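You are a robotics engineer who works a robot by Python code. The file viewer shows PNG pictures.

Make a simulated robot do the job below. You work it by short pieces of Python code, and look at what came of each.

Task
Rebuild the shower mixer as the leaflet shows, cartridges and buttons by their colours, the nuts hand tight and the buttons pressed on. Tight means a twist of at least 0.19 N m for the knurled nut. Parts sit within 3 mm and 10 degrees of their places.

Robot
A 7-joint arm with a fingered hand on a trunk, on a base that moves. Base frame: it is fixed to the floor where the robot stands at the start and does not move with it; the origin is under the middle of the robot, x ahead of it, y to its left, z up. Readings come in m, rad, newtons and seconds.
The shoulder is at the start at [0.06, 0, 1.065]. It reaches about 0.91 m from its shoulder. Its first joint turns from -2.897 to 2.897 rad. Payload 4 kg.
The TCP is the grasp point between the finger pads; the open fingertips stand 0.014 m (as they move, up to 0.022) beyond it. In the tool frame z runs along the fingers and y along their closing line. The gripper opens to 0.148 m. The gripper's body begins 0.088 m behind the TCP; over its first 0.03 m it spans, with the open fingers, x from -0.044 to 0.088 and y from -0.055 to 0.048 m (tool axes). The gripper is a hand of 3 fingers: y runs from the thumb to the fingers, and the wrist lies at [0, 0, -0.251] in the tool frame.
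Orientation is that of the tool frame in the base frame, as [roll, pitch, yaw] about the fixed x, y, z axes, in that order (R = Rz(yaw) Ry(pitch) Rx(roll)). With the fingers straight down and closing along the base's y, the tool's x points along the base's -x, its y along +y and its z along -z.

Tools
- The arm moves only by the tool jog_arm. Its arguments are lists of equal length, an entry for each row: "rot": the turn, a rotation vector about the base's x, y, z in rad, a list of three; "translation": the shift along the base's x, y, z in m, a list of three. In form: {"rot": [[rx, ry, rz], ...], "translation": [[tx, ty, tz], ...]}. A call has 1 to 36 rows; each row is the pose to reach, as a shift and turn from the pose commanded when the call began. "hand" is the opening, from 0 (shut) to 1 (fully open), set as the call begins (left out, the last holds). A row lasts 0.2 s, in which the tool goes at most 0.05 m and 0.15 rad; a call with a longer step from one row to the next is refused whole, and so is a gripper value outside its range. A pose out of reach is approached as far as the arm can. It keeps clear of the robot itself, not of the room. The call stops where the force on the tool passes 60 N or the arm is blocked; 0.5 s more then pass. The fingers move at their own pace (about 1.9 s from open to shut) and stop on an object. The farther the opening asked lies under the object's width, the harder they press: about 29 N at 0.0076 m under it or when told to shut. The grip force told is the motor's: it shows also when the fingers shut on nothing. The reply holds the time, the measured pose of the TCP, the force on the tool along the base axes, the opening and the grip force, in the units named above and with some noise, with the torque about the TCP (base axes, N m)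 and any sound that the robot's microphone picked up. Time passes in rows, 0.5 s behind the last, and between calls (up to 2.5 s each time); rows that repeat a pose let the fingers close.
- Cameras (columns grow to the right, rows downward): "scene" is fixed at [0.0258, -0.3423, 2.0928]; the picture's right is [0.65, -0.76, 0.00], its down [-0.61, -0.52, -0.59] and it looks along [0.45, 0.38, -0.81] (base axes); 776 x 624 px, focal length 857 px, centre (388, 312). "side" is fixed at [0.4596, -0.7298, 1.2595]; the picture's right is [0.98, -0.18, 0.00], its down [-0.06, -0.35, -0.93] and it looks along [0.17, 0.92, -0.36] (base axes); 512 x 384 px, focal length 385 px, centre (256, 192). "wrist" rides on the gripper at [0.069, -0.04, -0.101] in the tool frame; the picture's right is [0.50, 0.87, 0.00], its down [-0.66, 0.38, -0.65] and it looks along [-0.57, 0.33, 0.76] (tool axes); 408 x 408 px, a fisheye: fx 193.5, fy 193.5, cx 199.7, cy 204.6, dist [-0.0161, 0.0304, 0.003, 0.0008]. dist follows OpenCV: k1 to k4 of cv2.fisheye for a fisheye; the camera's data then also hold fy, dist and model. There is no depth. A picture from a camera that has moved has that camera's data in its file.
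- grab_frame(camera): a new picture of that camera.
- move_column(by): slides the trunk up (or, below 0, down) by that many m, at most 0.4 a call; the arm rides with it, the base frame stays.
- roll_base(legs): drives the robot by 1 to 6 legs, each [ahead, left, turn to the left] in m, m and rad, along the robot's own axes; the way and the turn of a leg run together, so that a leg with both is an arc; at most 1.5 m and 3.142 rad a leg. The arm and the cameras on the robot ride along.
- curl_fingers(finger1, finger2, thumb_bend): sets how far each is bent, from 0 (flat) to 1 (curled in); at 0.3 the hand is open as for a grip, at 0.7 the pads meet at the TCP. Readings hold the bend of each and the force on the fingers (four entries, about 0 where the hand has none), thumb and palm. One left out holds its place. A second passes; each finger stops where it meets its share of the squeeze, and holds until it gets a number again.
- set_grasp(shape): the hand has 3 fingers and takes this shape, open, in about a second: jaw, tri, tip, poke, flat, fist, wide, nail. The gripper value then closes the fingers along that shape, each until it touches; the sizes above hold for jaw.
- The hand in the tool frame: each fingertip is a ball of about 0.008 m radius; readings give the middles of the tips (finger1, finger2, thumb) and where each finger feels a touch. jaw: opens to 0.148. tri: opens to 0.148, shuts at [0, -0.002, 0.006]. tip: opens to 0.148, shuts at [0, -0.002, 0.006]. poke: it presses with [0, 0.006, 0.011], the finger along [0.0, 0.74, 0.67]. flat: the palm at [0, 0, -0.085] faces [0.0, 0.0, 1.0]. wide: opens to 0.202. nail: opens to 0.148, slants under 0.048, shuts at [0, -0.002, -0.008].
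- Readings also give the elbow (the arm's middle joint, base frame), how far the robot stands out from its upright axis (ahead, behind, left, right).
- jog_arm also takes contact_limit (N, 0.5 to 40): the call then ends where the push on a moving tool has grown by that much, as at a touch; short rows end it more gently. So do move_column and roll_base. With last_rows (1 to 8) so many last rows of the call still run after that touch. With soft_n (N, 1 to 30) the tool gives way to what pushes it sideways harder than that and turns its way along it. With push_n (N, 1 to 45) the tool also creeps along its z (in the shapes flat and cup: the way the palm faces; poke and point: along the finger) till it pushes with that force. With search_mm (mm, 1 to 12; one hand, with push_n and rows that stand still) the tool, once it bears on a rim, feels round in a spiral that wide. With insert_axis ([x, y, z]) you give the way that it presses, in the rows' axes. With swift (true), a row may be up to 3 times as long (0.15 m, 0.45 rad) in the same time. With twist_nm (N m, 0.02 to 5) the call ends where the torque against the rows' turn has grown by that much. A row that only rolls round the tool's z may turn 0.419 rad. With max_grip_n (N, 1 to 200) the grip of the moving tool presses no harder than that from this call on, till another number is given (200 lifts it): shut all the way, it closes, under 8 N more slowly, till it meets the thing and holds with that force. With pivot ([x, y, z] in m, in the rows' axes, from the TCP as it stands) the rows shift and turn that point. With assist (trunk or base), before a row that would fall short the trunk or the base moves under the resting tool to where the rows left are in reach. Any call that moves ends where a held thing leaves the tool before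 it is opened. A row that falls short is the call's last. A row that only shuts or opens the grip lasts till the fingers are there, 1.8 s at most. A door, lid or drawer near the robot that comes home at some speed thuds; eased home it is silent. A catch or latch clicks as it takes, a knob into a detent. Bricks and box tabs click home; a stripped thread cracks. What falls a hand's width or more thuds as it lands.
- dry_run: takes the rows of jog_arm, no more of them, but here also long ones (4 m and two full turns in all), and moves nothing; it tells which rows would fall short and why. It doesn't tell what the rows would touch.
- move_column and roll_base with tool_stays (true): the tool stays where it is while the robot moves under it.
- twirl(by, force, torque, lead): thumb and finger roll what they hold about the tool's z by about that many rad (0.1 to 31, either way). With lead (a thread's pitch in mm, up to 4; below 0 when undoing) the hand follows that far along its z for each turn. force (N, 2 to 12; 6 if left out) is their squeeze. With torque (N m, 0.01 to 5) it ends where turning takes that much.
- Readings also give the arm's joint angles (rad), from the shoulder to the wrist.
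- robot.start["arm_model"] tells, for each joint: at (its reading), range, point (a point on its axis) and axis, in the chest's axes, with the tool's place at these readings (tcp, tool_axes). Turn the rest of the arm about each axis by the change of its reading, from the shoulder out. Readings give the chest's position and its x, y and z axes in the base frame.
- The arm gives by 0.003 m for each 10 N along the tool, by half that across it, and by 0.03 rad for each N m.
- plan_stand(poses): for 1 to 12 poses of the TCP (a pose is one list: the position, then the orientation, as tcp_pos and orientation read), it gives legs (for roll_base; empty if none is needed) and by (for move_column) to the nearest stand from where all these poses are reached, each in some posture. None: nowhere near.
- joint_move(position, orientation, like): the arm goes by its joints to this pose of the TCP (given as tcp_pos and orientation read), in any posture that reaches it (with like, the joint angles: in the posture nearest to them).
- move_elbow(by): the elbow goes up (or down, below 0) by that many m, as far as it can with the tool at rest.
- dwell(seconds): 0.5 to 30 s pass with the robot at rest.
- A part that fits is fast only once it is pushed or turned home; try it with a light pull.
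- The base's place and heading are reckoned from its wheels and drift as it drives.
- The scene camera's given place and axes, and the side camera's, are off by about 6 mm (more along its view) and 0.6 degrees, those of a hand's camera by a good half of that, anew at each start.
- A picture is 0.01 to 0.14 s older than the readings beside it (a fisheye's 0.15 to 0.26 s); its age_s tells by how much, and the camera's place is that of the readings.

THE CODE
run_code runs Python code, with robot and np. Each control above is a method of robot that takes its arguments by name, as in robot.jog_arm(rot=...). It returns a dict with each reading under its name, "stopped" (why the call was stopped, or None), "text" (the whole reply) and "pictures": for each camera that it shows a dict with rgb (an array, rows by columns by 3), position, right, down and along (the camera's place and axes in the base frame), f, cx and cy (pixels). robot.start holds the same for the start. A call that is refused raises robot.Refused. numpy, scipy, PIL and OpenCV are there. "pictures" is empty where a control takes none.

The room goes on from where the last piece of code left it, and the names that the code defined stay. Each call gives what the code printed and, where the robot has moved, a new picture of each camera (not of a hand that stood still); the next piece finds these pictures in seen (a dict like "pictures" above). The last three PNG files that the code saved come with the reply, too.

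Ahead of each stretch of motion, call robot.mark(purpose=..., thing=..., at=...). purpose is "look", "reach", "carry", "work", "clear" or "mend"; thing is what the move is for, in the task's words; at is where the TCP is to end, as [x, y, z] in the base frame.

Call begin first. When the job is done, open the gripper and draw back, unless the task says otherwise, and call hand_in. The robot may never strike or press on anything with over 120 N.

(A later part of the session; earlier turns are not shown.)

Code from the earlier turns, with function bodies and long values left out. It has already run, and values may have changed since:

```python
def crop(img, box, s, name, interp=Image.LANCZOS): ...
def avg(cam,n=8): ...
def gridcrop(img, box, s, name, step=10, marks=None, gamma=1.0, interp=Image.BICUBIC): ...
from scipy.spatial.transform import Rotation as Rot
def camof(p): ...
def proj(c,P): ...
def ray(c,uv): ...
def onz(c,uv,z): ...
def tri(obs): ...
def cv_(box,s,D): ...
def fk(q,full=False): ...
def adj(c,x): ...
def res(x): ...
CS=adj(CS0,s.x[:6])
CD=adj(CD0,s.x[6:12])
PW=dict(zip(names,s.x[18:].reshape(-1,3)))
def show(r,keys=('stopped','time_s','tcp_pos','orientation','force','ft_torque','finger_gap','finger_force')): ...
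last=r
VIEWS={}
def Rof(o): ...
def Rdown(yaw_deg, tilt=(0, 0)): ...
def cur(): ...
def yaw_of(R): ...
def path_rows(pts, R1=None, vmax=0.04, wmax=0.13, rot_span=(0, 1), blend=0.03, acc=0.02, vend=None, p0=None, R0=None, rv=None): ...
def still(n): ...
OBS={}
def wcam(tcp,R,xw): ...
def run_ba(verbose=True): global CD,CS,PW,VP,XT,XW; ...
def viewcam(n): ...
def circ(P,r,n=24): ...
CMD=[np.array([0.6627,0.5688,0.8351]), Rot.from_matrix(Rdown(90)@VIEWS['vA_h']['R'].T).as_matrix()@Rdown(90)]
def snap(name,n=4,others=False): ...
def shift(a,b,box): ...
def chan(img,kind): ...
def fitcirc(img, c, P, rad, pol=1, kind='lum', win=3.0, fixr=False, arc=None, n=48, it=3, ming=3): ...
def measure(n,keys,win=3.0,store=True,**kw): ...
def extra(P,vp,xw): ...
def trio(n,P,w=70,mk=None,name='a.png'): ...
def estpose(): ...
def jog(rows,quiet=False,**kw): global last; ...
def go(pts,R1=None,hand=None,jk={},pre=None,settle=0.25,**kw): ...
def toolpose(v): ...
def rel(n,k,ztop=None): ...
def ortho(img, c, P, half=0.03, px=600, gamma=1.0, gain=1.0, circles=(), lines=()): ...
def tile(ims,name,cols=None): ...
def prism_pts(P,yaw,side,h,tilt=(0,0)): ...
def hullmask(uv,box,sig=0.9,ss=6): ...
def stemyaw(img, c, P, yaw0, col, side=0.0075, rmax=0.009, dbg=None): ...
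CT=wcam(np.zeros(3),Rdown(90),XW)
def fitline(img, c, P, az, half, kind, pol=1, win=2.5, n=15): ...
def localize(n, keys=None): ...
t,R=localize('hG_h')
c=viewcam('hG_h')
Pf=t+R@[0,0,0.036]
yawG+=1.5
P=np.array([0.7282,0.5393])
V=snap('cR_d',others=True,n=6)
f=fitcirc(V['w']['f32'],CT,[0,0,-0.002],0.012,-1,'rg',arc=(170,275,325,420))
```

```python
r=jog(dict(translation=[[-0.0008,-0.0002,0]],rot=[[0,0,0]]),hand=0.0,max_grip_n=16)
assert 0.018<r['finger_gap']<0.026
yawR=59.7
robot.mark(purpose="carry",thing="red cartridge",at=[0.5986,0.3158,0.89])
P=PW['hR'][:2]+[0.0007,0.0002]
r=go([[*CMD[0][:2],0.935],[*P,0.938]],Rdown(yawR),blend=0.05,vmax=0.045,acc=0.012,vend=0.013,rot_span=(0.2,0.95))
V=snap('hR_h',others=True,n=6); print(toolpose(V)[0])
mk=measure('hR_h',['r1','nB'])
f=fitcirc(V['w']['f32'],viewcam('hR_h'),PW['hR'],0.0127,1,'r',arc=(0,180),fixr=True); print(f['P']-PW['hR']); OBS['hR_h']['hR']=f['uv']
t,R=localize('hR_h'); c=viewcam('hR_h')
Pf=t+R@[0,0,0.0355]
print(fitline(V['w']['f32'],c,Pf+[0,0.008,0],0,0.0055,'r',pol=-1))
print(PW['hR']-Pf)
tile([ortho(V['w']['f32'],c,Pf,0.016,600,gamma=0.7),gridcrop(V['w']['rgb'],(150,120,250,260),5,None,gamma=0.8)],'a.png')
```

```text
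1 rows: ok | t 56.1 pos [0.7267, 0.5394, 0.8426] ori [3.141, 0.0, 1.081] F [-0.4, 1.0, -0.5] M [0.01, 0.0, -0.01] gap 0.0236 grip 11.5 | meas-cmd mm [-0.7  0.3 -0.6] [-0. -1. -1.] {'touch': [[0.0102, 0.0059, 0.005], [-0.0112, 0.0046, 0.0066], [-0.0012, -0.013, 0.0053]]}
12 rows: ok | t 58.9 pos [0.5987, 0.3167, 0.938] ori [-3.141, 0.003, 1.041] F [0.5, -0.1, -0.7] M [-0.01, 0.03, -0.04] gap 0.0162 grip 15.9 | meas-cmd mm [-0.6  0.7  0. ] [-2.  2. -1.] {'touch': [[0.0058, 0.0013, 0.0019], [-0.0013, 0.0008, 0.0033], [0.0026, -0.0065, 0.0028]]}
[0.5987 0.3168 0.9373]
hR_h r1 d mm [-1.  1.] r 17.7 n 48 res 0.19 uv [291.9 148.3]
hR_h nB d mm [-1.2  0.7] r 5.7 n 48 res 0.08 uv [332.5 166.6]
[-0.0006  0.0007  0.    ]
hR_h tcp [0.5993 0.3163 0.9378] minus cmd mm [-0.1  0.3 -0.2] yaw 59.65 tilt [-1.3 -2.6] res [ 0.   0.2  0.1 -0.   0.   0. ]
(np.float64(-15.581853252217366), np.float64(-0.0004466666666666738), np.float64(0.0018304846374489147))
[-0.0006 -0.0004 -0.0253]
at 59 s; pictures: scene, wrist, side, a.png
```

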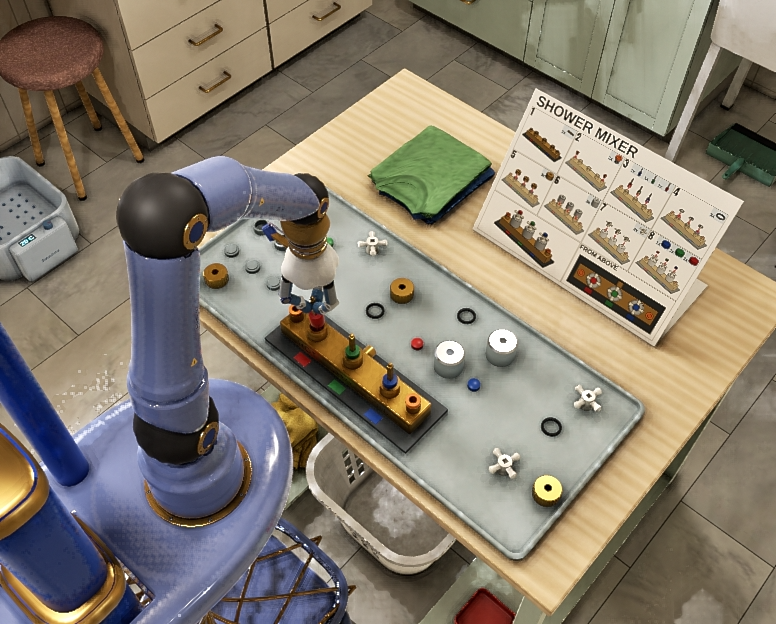

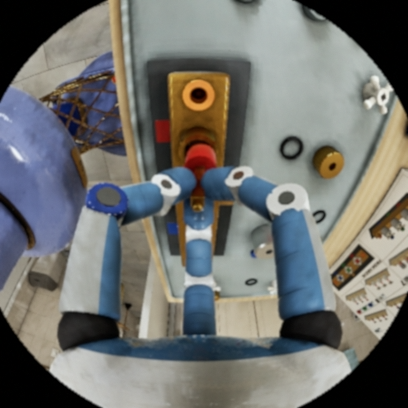

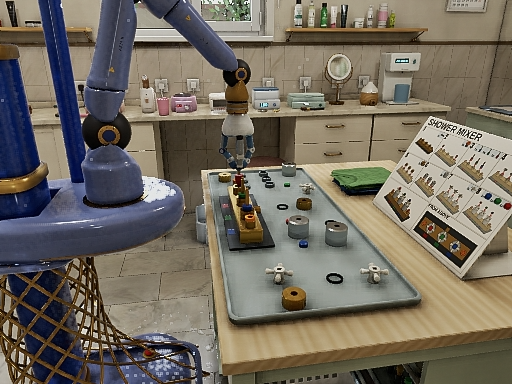

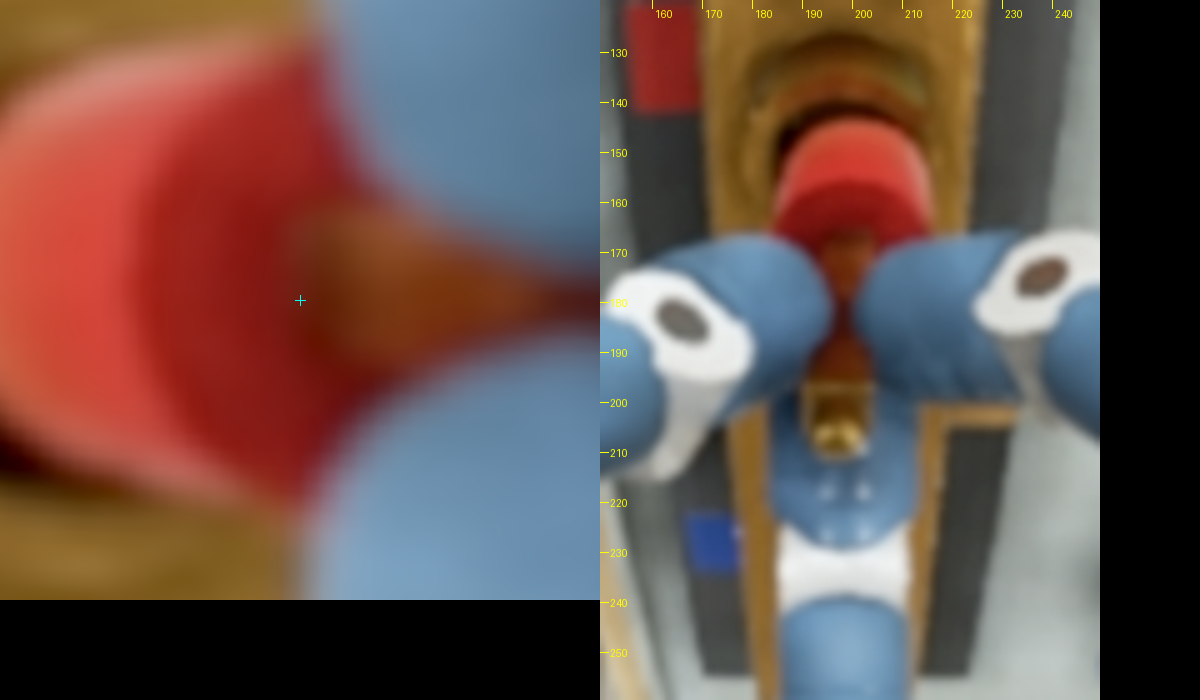

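```python
print(last['text'])
V=VIEWS['hR_h']
u=proj(CS,PW['hR'])[0].astype(int); a=gridcrop(V['sc']['rgb'],(u[0]-35,u[1]-50,u[0]+35,u[1]+20),10,None,gamma=0.8,marks=list(proj(CS,circ(PW['hR'],0.018))-0.5))
u=proj(CD,PW['hR'])[0].astype(int); b=gridcrop(V['sd']['rgb'],(u[0]-22,u[1]-32,u[0]+22,u[1]+12),16,None,gamma=0.8,marks=list(proj(CD,circ(PW['hR'],0.018,12))-0.5))
tile([a,b],'a.png')
c=viewcam('hR_h')
for z in (0.900,0.905,0.91,0.915):
    f=fitcirc(V['w']['f32'],c,np.r_[PW['hR'][:2],z],0.012,1,'r',arc=(40,140),fixr=False); print(z,f and (f['P']-PW['hR'],f['r']))
gridcrop(V['w']['rgb'],(165,120,235,220),12,'b.png',gamma=0.7,marks=list(proj(c,circ(PW['hR'],0.0127))-0.5))
```

```text
time_s: 58.9
tcp_pos: [0.5987, 0.3167, 0.938]
orientation: [-3.141, 0.003, 1.041]
force: [0.5, -0.1, -0.7]
ft_torque: [-0.01, 0.03, -0.04]
finger_gap: 0.0162
finger_force: 15.9
shape: jaw
bend: [0.7, 0.72, 0.66]
finger forces: [10.4, 7.5, 0.1, 0.0, 9.7, 0.1]
fingertips: [[0.0089, 0.0046, 0.0017], [-0.0066, 0.0029, 0.0021], [-0.0007, -0.0103, 0.0029]]
touch: [[0.0058, 0.0013, 0.0019], [-0.0013, 0.0008, 0.0033], [0.0026, -0.0065, 0.0028]]
joint angles: [-0.248, 0.138, -0.035, 2.22, 0.003, 0.785, 0.738]
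elbow: [0.3509, 0.2622, 1.3927]
joints allow a turn about the tool's z of: [2.269, -3.84]
trunk travel left (down, up): [-0.5, 0.09]
robot x, y, heading: [0.2131, 0.2445, 0.001]
stands out: [0.443, 0.309, 0.33, 0.286]
chest position: [0.2107, 0.2447, 1.0658]
chest axes: [[1.0, -0.0006, 0.0], [0.0006, 1.0, -0.0001], [0.0, 0.0001, 1.0]]
0.9 None
0.905 (array([ 0.0017, -0.0015,  0.028 ]), np.float64(0.012257271575084385))
0.91 (array([0.0017, 0.0015, 0.033 ]), np.float64(0.011791430176313835))
0.915 (array([0.0021, 0.0107, 0.038 ]), np.float64(0.0008781036331684433))
at 59 s; pictures: a.png, b.png
```

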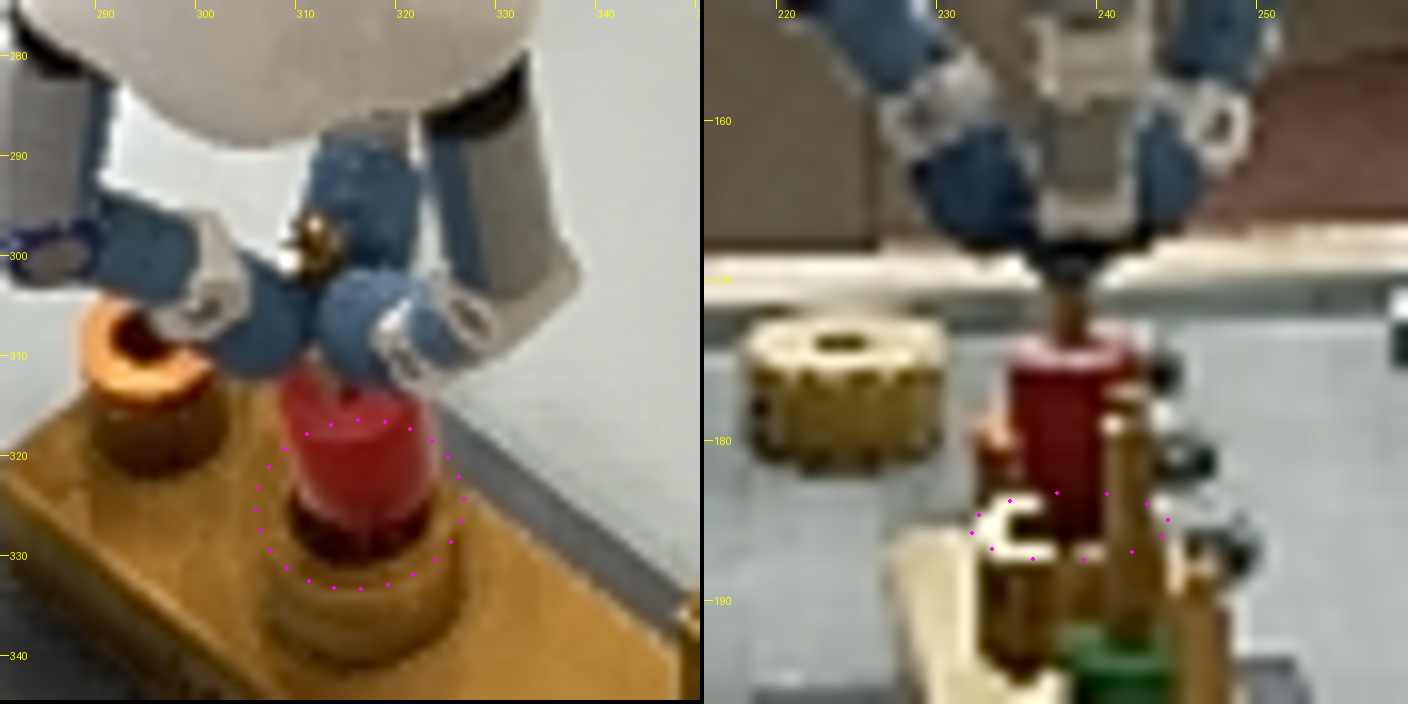

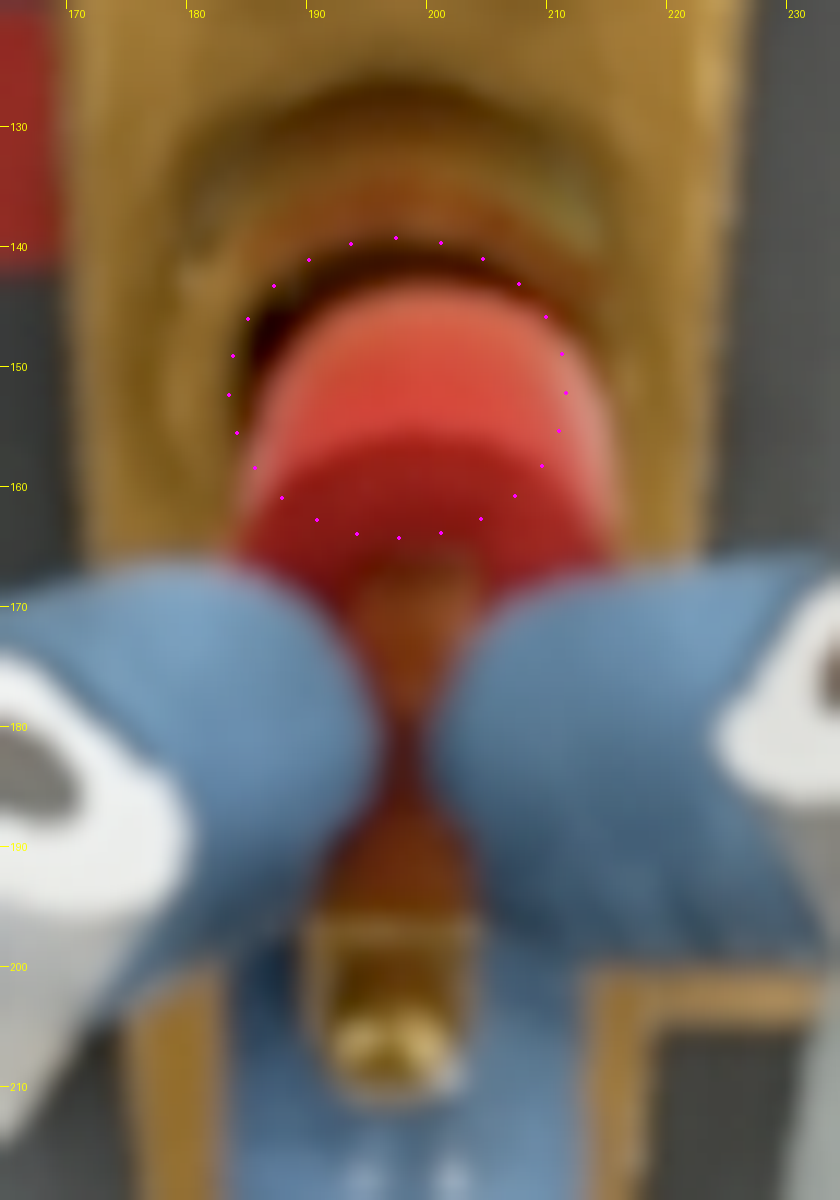

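```python
V=VIEWS['hR_h']; c=viewcam('hR_h'); t,R=VP['hR_h']
tipP=tri([(c,(165+388/12,120+1062/12)),(CS,(281+313/10,275+228/10))])
print('crop origin',proj(CS,PW['hR'])[0].astype(int)-[35,50])
print('tip',tipP,tipP-t, proj(c,tipP),proj(CS,tipP))
# fit the whole cartridge: edges of the body's top circle and bottom circle and the pin
def fit_edge_pts(img,c,P,rad,pol,kind,arc,win=3): 
    f=fitcirc(img,c,P,rad,pol,kind,arc=arc,fixr=True,win=win); return f
for z in (0.904,0.906,0.908,0.910):
    f=fit_edge_pts(V['w']['f32'],c,[0.6003,0.3158,z],0.012,1,'r',(45,135)); g=fit_edge_pts(V['w']['f32'],c,[0.601,0.3158,z-0.0255],0.012,-1,'r',(20,160))
    h=fitcirc(V['sc']['f32'],CS,[0.601,0.3158,z-0.0255],0.012,-1,'r',arc=(150,300),fixr=True,win=2)
    print(z,'top',np.round((f['P']-PW['hR'])*1000,1),'bottom',np.round((g['P']-PW['hR'])*1000,1),'bottom by scene',h and np.round((h['P']-PW['hR'])*1000,1))
for k in ('cG','cB'):
    pass
print(fitline(V['w']['f32'],c,np.array([0.5985,0.3163+0.0037,0.946]),0,0.0028,'lum',pol=-1))
tile([ortho(V['w']['f32'],c,[0.5986,0.3158,0.946],0.012,500,gamma=0.7),ortho(V['sc']['f32'],CS,[0.5986,0.3158,0.946],0.012,500,gamma=0.7)],'a.png')
```

```text
crop origin [281 275]
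tip [0.5982 0.3188 0.9545] [-0.001   0.0025  0.0167] [[196.8457 208.2815]] [[312.4536 297.7009]]
0.904 top [ 1.7 -1.7 27. ] bottom [ 2.5 -2.4  1.5] bottom by scene [4.7 3.1 1.5]
0.906 top [ 1.7 -0.7 29. ] bottom [ 2.5 -1.5  3.5] bottom by scene [3.8 2.  3.5]
0.908 top [ 1.7  0.3 31. ] bottom [ 2.5 -0.7  5.5] bottom by scene [2.8 0.9 5.5]
0.91 top [ 1.7  1.3 33. ] bottom [2.5 0.2 7.5] bottom by scene [ 1.9 -0.1  7.5]
(np.float64(-1.6876909444783137), np.float64(0.0005633333333333222), np.float64(5.381479114548086e-05))
at 59 s; pictures: a.png
```

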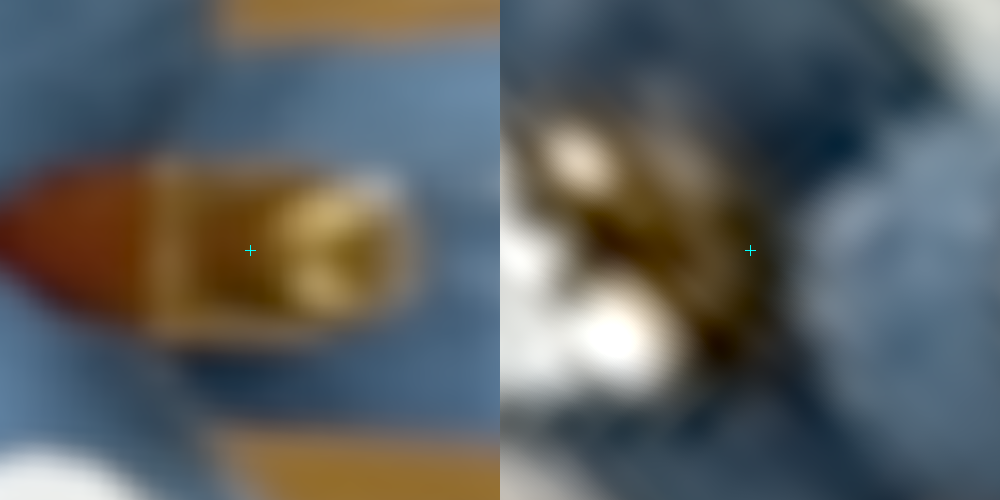

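```python
robot.mark(purpose="mend",thing="red cartridge",at=[0.599,0.314,0.916])
RR=Rot.from_rotvec([0.043,0.041,0]).as_matrix()@Rdown(60.2)
r=go([[0.5995,0.3141,0.9375]],RR,vmax=0.001,acc=0.001,vend=0.001)
V=snap('hR_h2',others=True,n=6)
measure('hR_h2',['r1','nB'])
f=fitcirc(V['w']['f32'],viewcam('hR_h2'),PW['hR'],0.0127,1,'r',arc=(30,150),fixr=True); print(f and f['P']-PW['hR'])
t,R=localize('hR_h2'); c=viewcam('hR_h2')
for z in (0.907,0.909,0.911):
    f=fit_edge_pts(V['w']['f32'],c,[0.5986,0.3158,z],0.012,1,'r',(45,135)); g=fit_edge_pts(V['w']['f32'],c,[0.5986,0.3158,z-0.0255],0.012,-1,'r',(20,160))
    h=fitcirc(V['sc']['f32'],CS,[0.5986,0.3158,z-0.0255],0.012,-1,'r',arc=(150,300),fixr=True,win=2)
    print(z,'top',np.round((f['P']-PW['hR'])*1000,1),'bottom',np.round((g['P']-PW['hR'])*1000,1),'bottom by scene',h and np.round((h['P']-PW['hR'])*1000,1))
trio('hR_h2',PW['hR']+[0,0,0.03],w=50,mk=list(proj(c,circ(PW['hR'],0.0127))-0.5))
```

```text
3 rows: ok | t 59.6 pos [0.599, 0.3149, 0.9386] ori [-3.082, -0.015, 1.05] F [-0.9, -1.0, -0.1] M [-0.03, -0.02, 0.0] gap 0.0159 grip 16.2 | meas-cmd mm [-0.5  0.8  1.1] [-0.  3. -0.] {'touch': [[0.0063, 0.0009, 0.002], [-0.0012, 0.0007, 0.0031], [0.0024, -0.0059, 0.0033]]}
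hR_h2 r1 d mm [-2.5  3.6] r 17.4 n 48 res 0.2 uv [295.3 152.1]
hR_h2 nB d mm [-3.5  3.9] r 5.7 n 48 res 0.02 uv [336.1 171.1]
[-0.0008  0.0016  0.    ]
hR_h2 tcp [0.6    0.3124 0.9394] minus cmd mm [ 0.5 -1.7  1.9] yaw 60.19 tilt [-41.9  42.6] res [0.1 0.1 0.1 0.1]
Traceback (most recent call last):
  File "code44", line 12, in <module>
    print(z,'top',np.round((f['P']-PW['hR'])*1000,1),'bottom',np.round((g['P']-PW['hR'])*1000,1),'bottom by scene',h and np.round((h['P']-PW['hR'])*1000,1))
                            ~^^^^^
TypeError: 'NoneType' object is not subscriptable
at 60 s; pictures: scene, wrist, side
```

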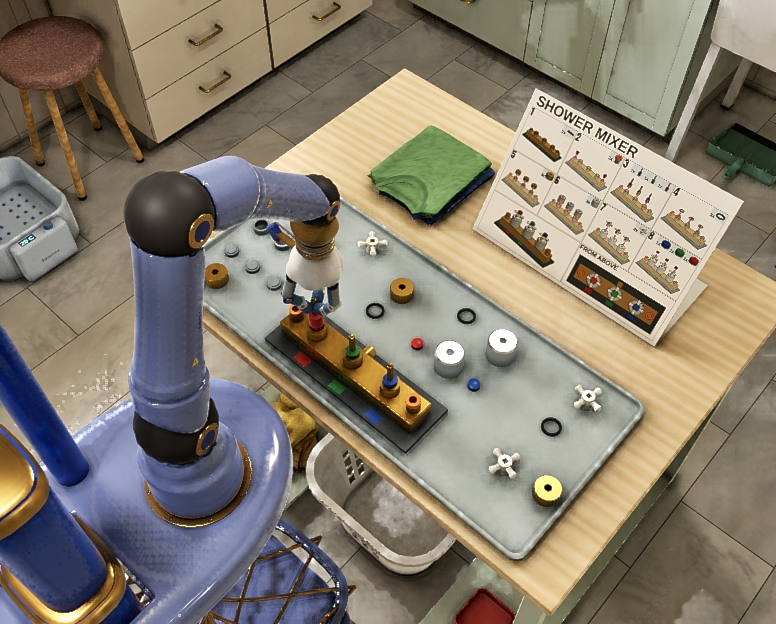

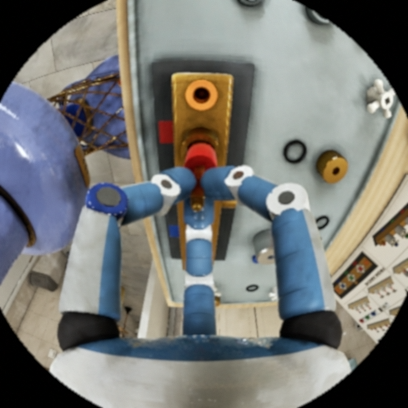

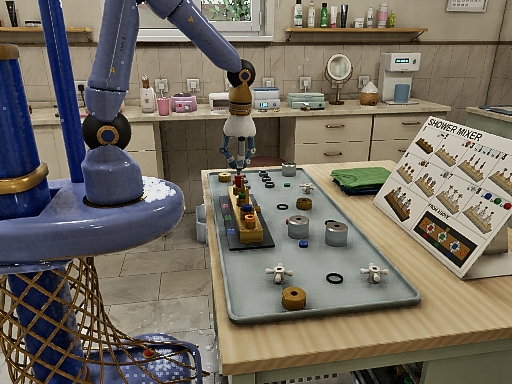

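```python
V=VIEWS['hR_h2']
w2=avg('wrist',4); print(w2['age_s'],w2['position'],V['cam']['t'],shift(V['w']['rgb'],w2['rgb'],(270,120,360,190)))
a=gridcrop(VIEWS['hR_h']['w']['rgb'],(170,120,230,220),9,None,gamma=0.7)
b=gridcrop(w2['rgb'],(170,120,230,220),9,None,gamma=0.7)
u=proj(CS,PW['hR'])[0].astype(int); s_=gridcrop(V['sc']['rgb'],(u[0]-20,u[1]-40,u[0]+20,u[1]+20),13,None,gamma=0.8)
tile([a,b,s_],'a.png')
```

```text
0.172 [0.603  0.3899 1.0412] [0.603  0.3899 1.0412] [0.     0.0033]
at 60 s; pictures: a.png
```

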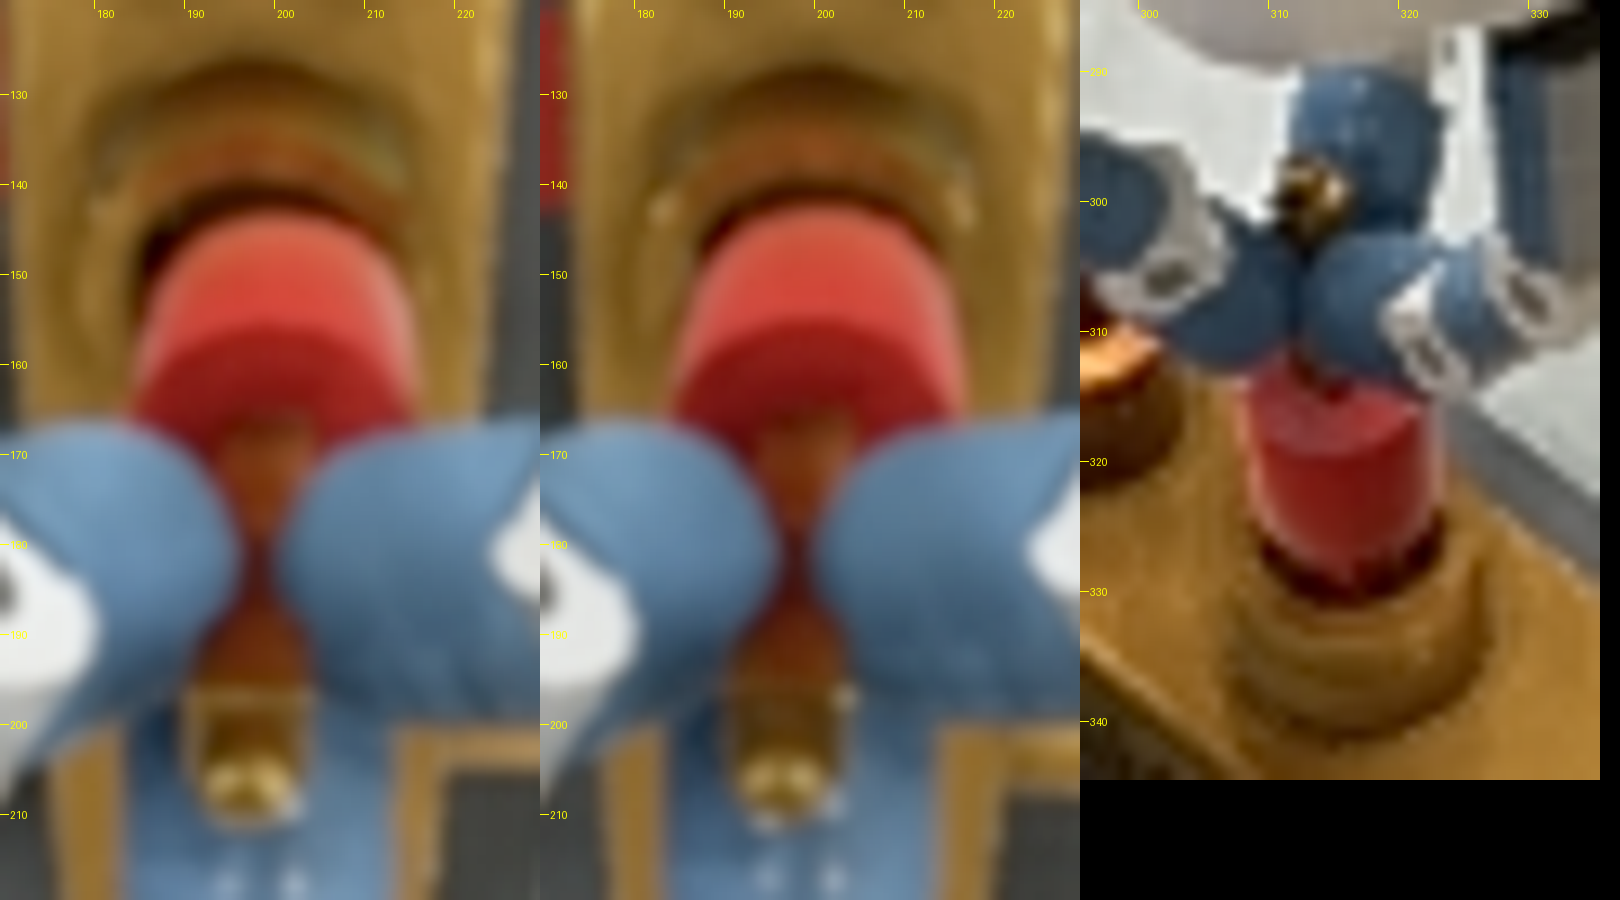

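```python
robot.mark(purpose="carry",thing="red cartridge",at=[0.599,0.314,0.915])
r=go([[*CMD[0][:2],0.911]],RR,vmax=0.004,acc=0.003,vend=0.003,settle=0,jk=dict(contact_limit=4))
V=snap('hR_in',others=True,n=4); print(toolpose(V)[0],CMD[0])
measure('hR_in',['r1','nB']); t,R=localize('hR_in'); c=viewcam('hR_in')
trio('hR_in',PW['hR']+[0,0,0.02],w=50,mk=list(proj(c,circ(PW['hR']+[0,0,0.010],0.012))-0.5))
```

```text
8 rows: stopped in row 8: the force on the tool changed by as much a | t 61.9 pos [0.5998, 0.3139, 0.9148] ori [-3.084, -0.016, 1.052] F [-1.2, -0.1, 2.0] M [0.0, -0.01, 0.01] gap 0.0176 grip 15.9 | meas-cmd mm [ 0.3 -0.2  0.8] [-0.  1.  2.] {'touch': [[0.0059, 0.0005, 0.002], [-0.0014, 0.0009, 0.0028], [0.0035, -0.0072, 0.0031]]}
[0.6    0.314  0.9131] [0.5995 0.3141 0.914 ]
hR_in r1 d mm [1. 1.] r 17.8 n 48 res 0.2 uv [303.4 161.3]
hR_in nB d mm [1.1 1. ] r 5.8 n 48 res 0.05 uv [346.1 181.9]
hR_in tcp [0.5993 0.3131 0.913 ] minus cmd mm [-0.2 -1.  -1. ] yaw 60.25 tilt [-42.3  42.3] res [-0.1  0.1 -0.1  0. ]
at 62 s; pictures: scene, wrist, side, a.png
```

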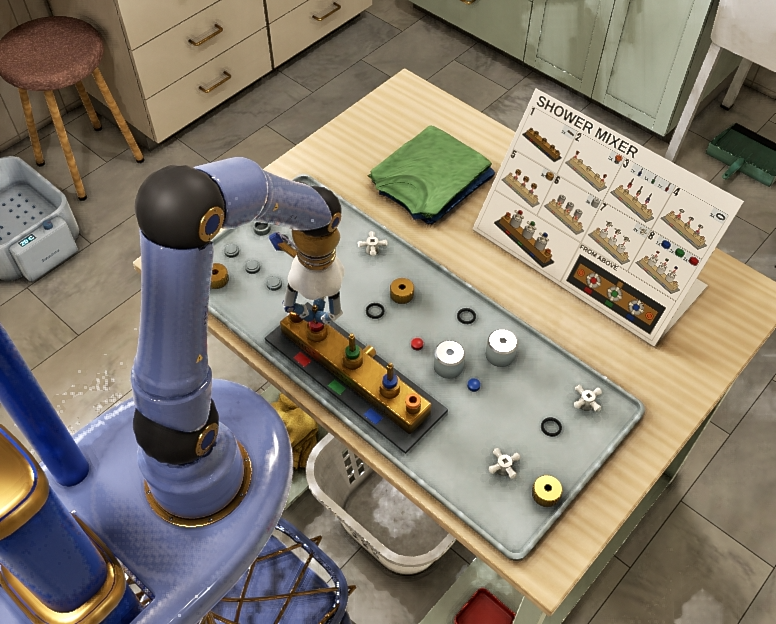

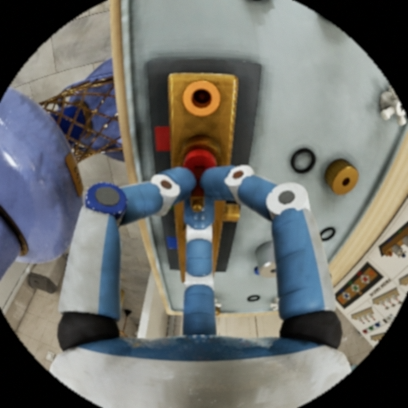

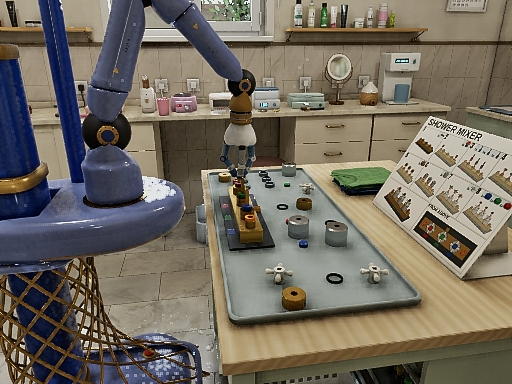

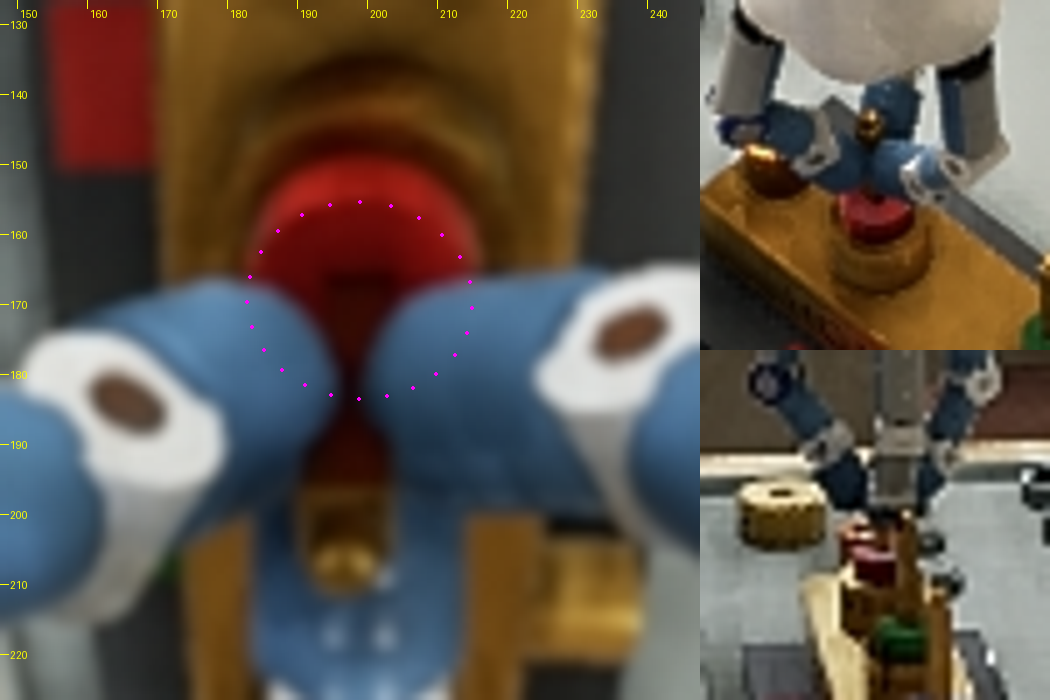

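```python
robot.mark(purpose="reach",thing="first O-ring",at=[0.7256,0.2948,0.812])
P=PW['r1'][:2]+[0.0003,0.0]
r=go([[*CMD[0][:2],0.975],[*P,0.93],[*P,0.885]],Rdown(90),hand=0.3,pre=[[0,0,0.0],[0,0,0.001]],blend=0.04,vmax=0.04,acc=0.014,vend=0.014,rot_span=(0.2,0.9))
r=robot.set_grasp(shape='nail'); last=r; print(r['text'])
V=snap('r1_h',others=True,n=4)
mk=measure('r1_h',['r1','nB'])
c=viewcam('r1_h')
gridcrop(V['w']['rgb'],(0,0,408,408),3,'a.png',step=20,marks=mk+[proj(c,PW[k])[0]-0.5 for k in PW])
```

```text
11 rows: ok | t 65.5 pos [0.7258, 0.2941, 0.8847] ori [-3.14, 0.002, 1.568] F [0.2, 0.6, -0.2] M [0.01, 0.04, 0.02] gap 0.0447 grip 0.2 | meas-cmd mm [-0.1 -0.7 -0.3] [-2.  2. -3.] {}
time_s: 66.3
tcp_pos: [0.7259, 0.2941, 0.8851]
orientation: [-3.142, 0.002, 1.568]
force: [0.4, 0.0, 0.4]
ft_torque: [0.01, 0.01, 0.0]
finger_gap: 0.1399
finger_force: 0.0
shape: nail
bend: [0.31, 0.31, 0.32]
finger forces: [0.1, 0.1, 0.1, 0.0, 0.0, 0.0]
fingertips: [[0.0704, 0.0394, 0.006], [-0.0697, 0.0393, 0.0057], [-0.0002, -0.0819, 0.0072]]
joint angles: [-0.103, 0.531, 0.01, 1.815, -0.012, 0.796, 0.124]
elbow: [0.4705, 0.2659, 1.3359]
trunk travel left (down, up): [-0.5, 0.09]
robot x, y, heading: [0.2131, 0.2445, 0.001]
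stands out: [0.568, 0.309, 0.33, 0.286]
chest position: [0.2108, 0.2447, 1.0658]
chest axes: [[1.0, -0.0006, -0.0001], [0.0006, 1.0, -0.0001], [0.0001, 0.0001, 1.0]]
r1_h r1 d mm [0.1 0.5] r 17.6 n 48 res 0.14 uv [198.6 145.1]
r1_h nB d mm [0.  0.8] r 6.0 n 48 res 0.08 uv [247.2 192.5]
at 66 s; pictures: scene, wrist, side, a.png
```

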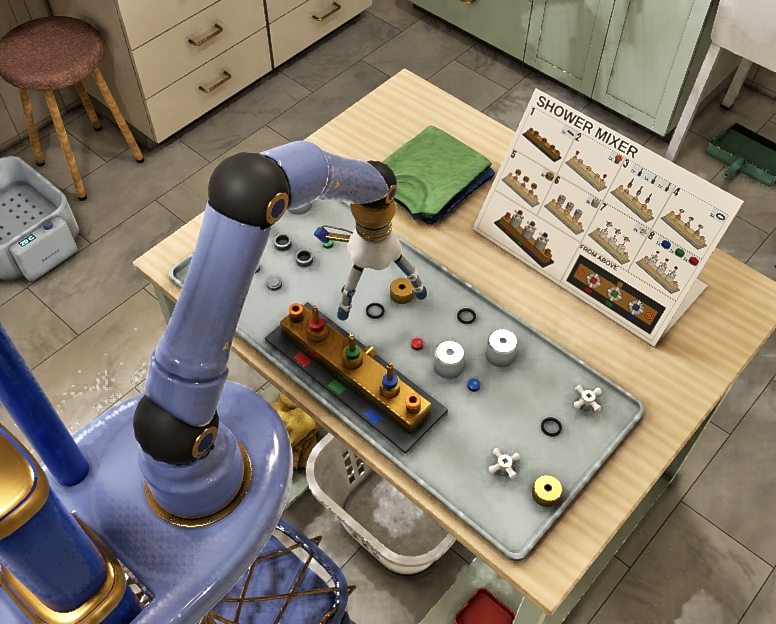

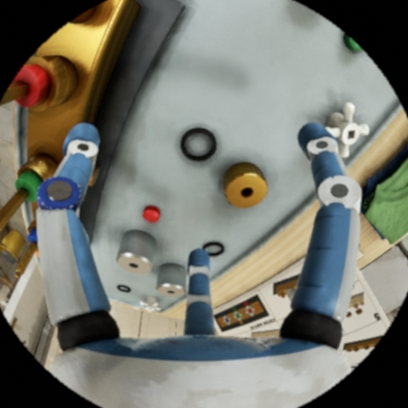

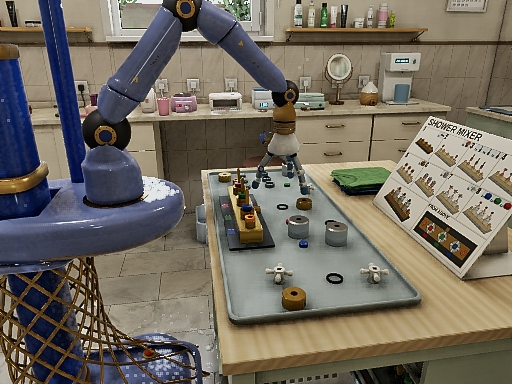

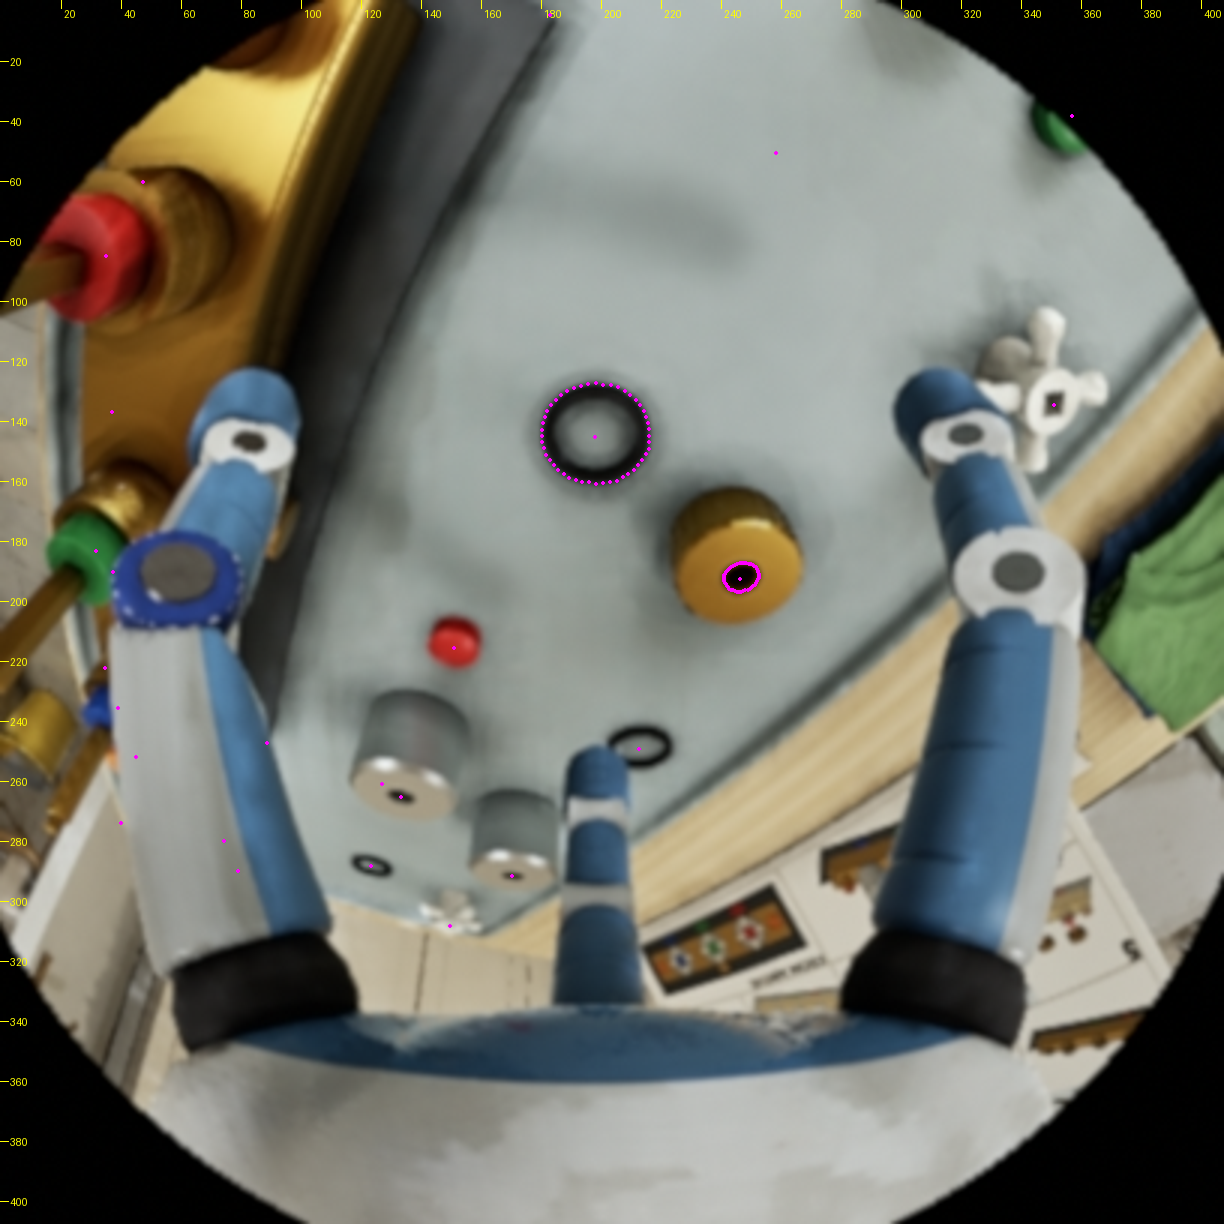

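```python
r=go([[*CMD[0][:2],0.8235]],Rdown(90),hand=0.304,vmax=0.013,acc=0.006,vend=0.005); print(r['fingertips'],r['bend'])
V=snap('r1_d',others=True,n=4)
mk=measure('r1_d',['r1','nB']); localize('r1_d')
trio('r1_d',PW['r1'],mk=mk)
```

```text
8 rows: ok | t 68.5 pos [0.7245, 0.2966, 0.8245] ori [-3.142, 0.002, 1.568] F [-0.9, -0.2, 0.0] M [-0.04, 0.0, -0.01] gap 0.0513 grip 0.0 | meas-cmd mm [-1.4  1.8  1. ] [-2. -0. -3.] {}
[[0.027, 0.0155, -0.0084], [-0.0268, 0.0157, -0.0081], [-0.0002, -0.032, -0.0057]] [0.61, 0.61, 0.46]
r1_d r1 d mm [-0.2  1. ] r 18.1 n 48 res 0.36 uv [199.5 182.2]
r1_d nB d mm [-0.2  1.1] r 6.2 n 48 res 0.07 uv [261.7 242.1]
r1_d tcp [0.725  0.2947 0.8222] minus cmd mm [-0.9 -0.1 -1.3] yaw 89.74 tilt [-0.6 -3.3] res [ 0.1  0.  -0.1  0. ]
at 69 s; pictures: scene, wrist, side, a.png
```

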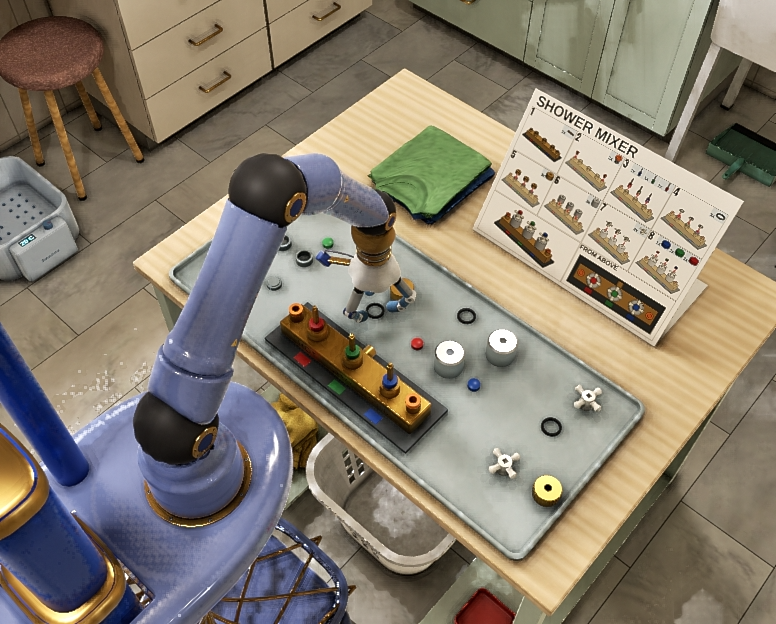

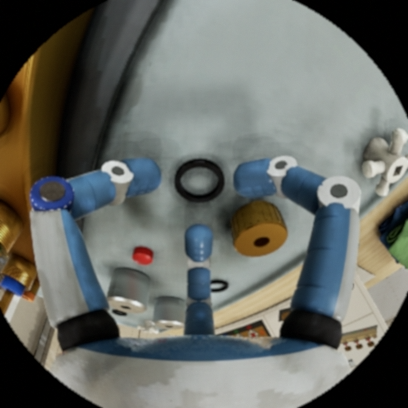

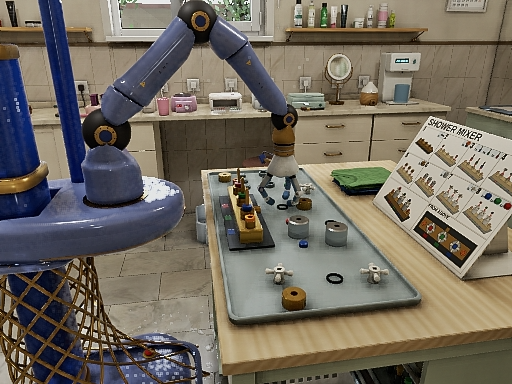

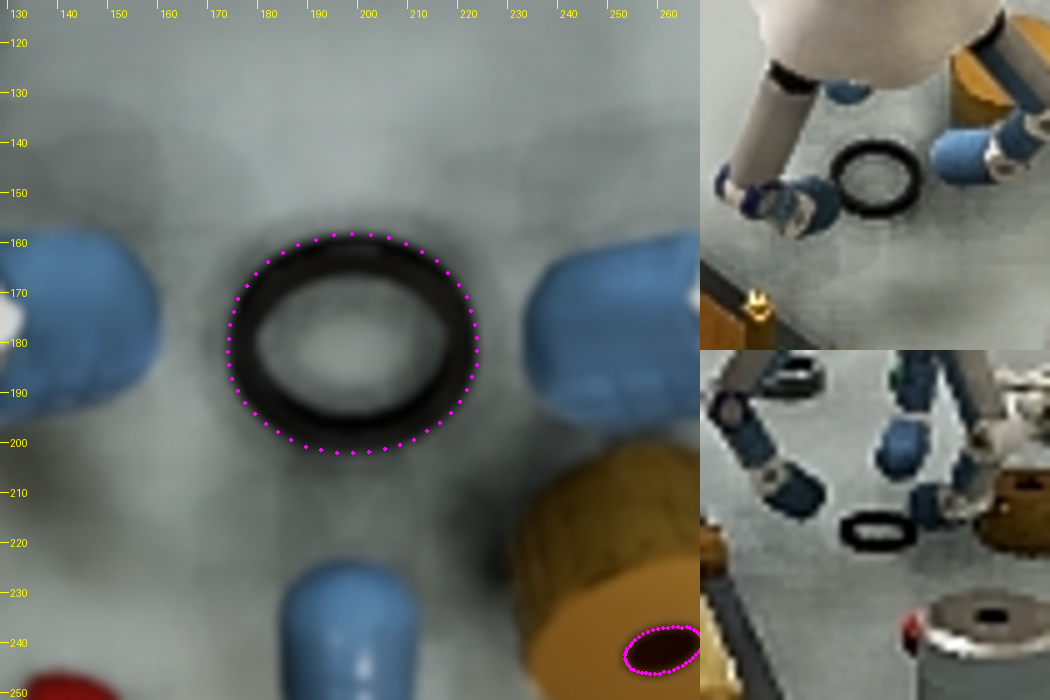

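```python
r=go([[CMD[0][0]+0.0006,CMD[0][1],0.803]],Rdown(90),vmax=0.004,acc=0.004,vend=0.002,settle=0,jk=dict(contact_limit=3)); print(r['fingertips'],r['bend'])
r=jog(still(5),hand=0.0,max_grip_n=5,push_n=3); print(r['fingertips'],r['finger forces'])
V=snap('r1_g',others=True,n=4); print(toolpose(V)[0])
trio('r1_g',PW['r1'])
```

```text
6 rows: stopped in row 6: the force on the tool changed by as much a | t 70.5 pos [0.7265, 0.2952, 0.804] ori [-3.14, 0.002, 1.568] F [-0.4, -0.3, 0.6] M [0.02, -0.03, 0.01] gap 0.0384 grip 8.3 | meas-cmd mm [-0.   0.4  0.8] [-2.  2. -3.] {}
[[0.0179, 0.0113, -0.0109], [-0.0193, 0.011, -0.0109], [0.0001, -0.0263, -0.0097]] [0.69, 0.68, 0.53]
5 rows: ok | t 72.8 pos [0.7268, 0.2952, 0.8037] ori [-3.142, 0.002, 1.566] F [0.4, -1.4, 2.9] M [-0.02, -0.02, -0.01] gap 0.0304 grip 5.1 | meas-cmd mm [0.3 0.4 1.4] [-2. -0. -5.] {'mean force': [0.14, -0.11, 2.06], 'touch': [[0.013, 0.009, -0.0056], [-0.0128, 0.0086, -0.006], [0.0, -0.0187, -0.0064]]}
[[0.0194, 0.0096, -0.0087], [-0.0182, 0.0101, -0.0094], [0.0007, -0.0233, -0.009]] [3.5, 3.8, 0.1, 0.0, 3.3, 0.0]
[0.7267 0.2952 0.803 ]
at 73 s; pictures: scene, wrist, side, a.png
```

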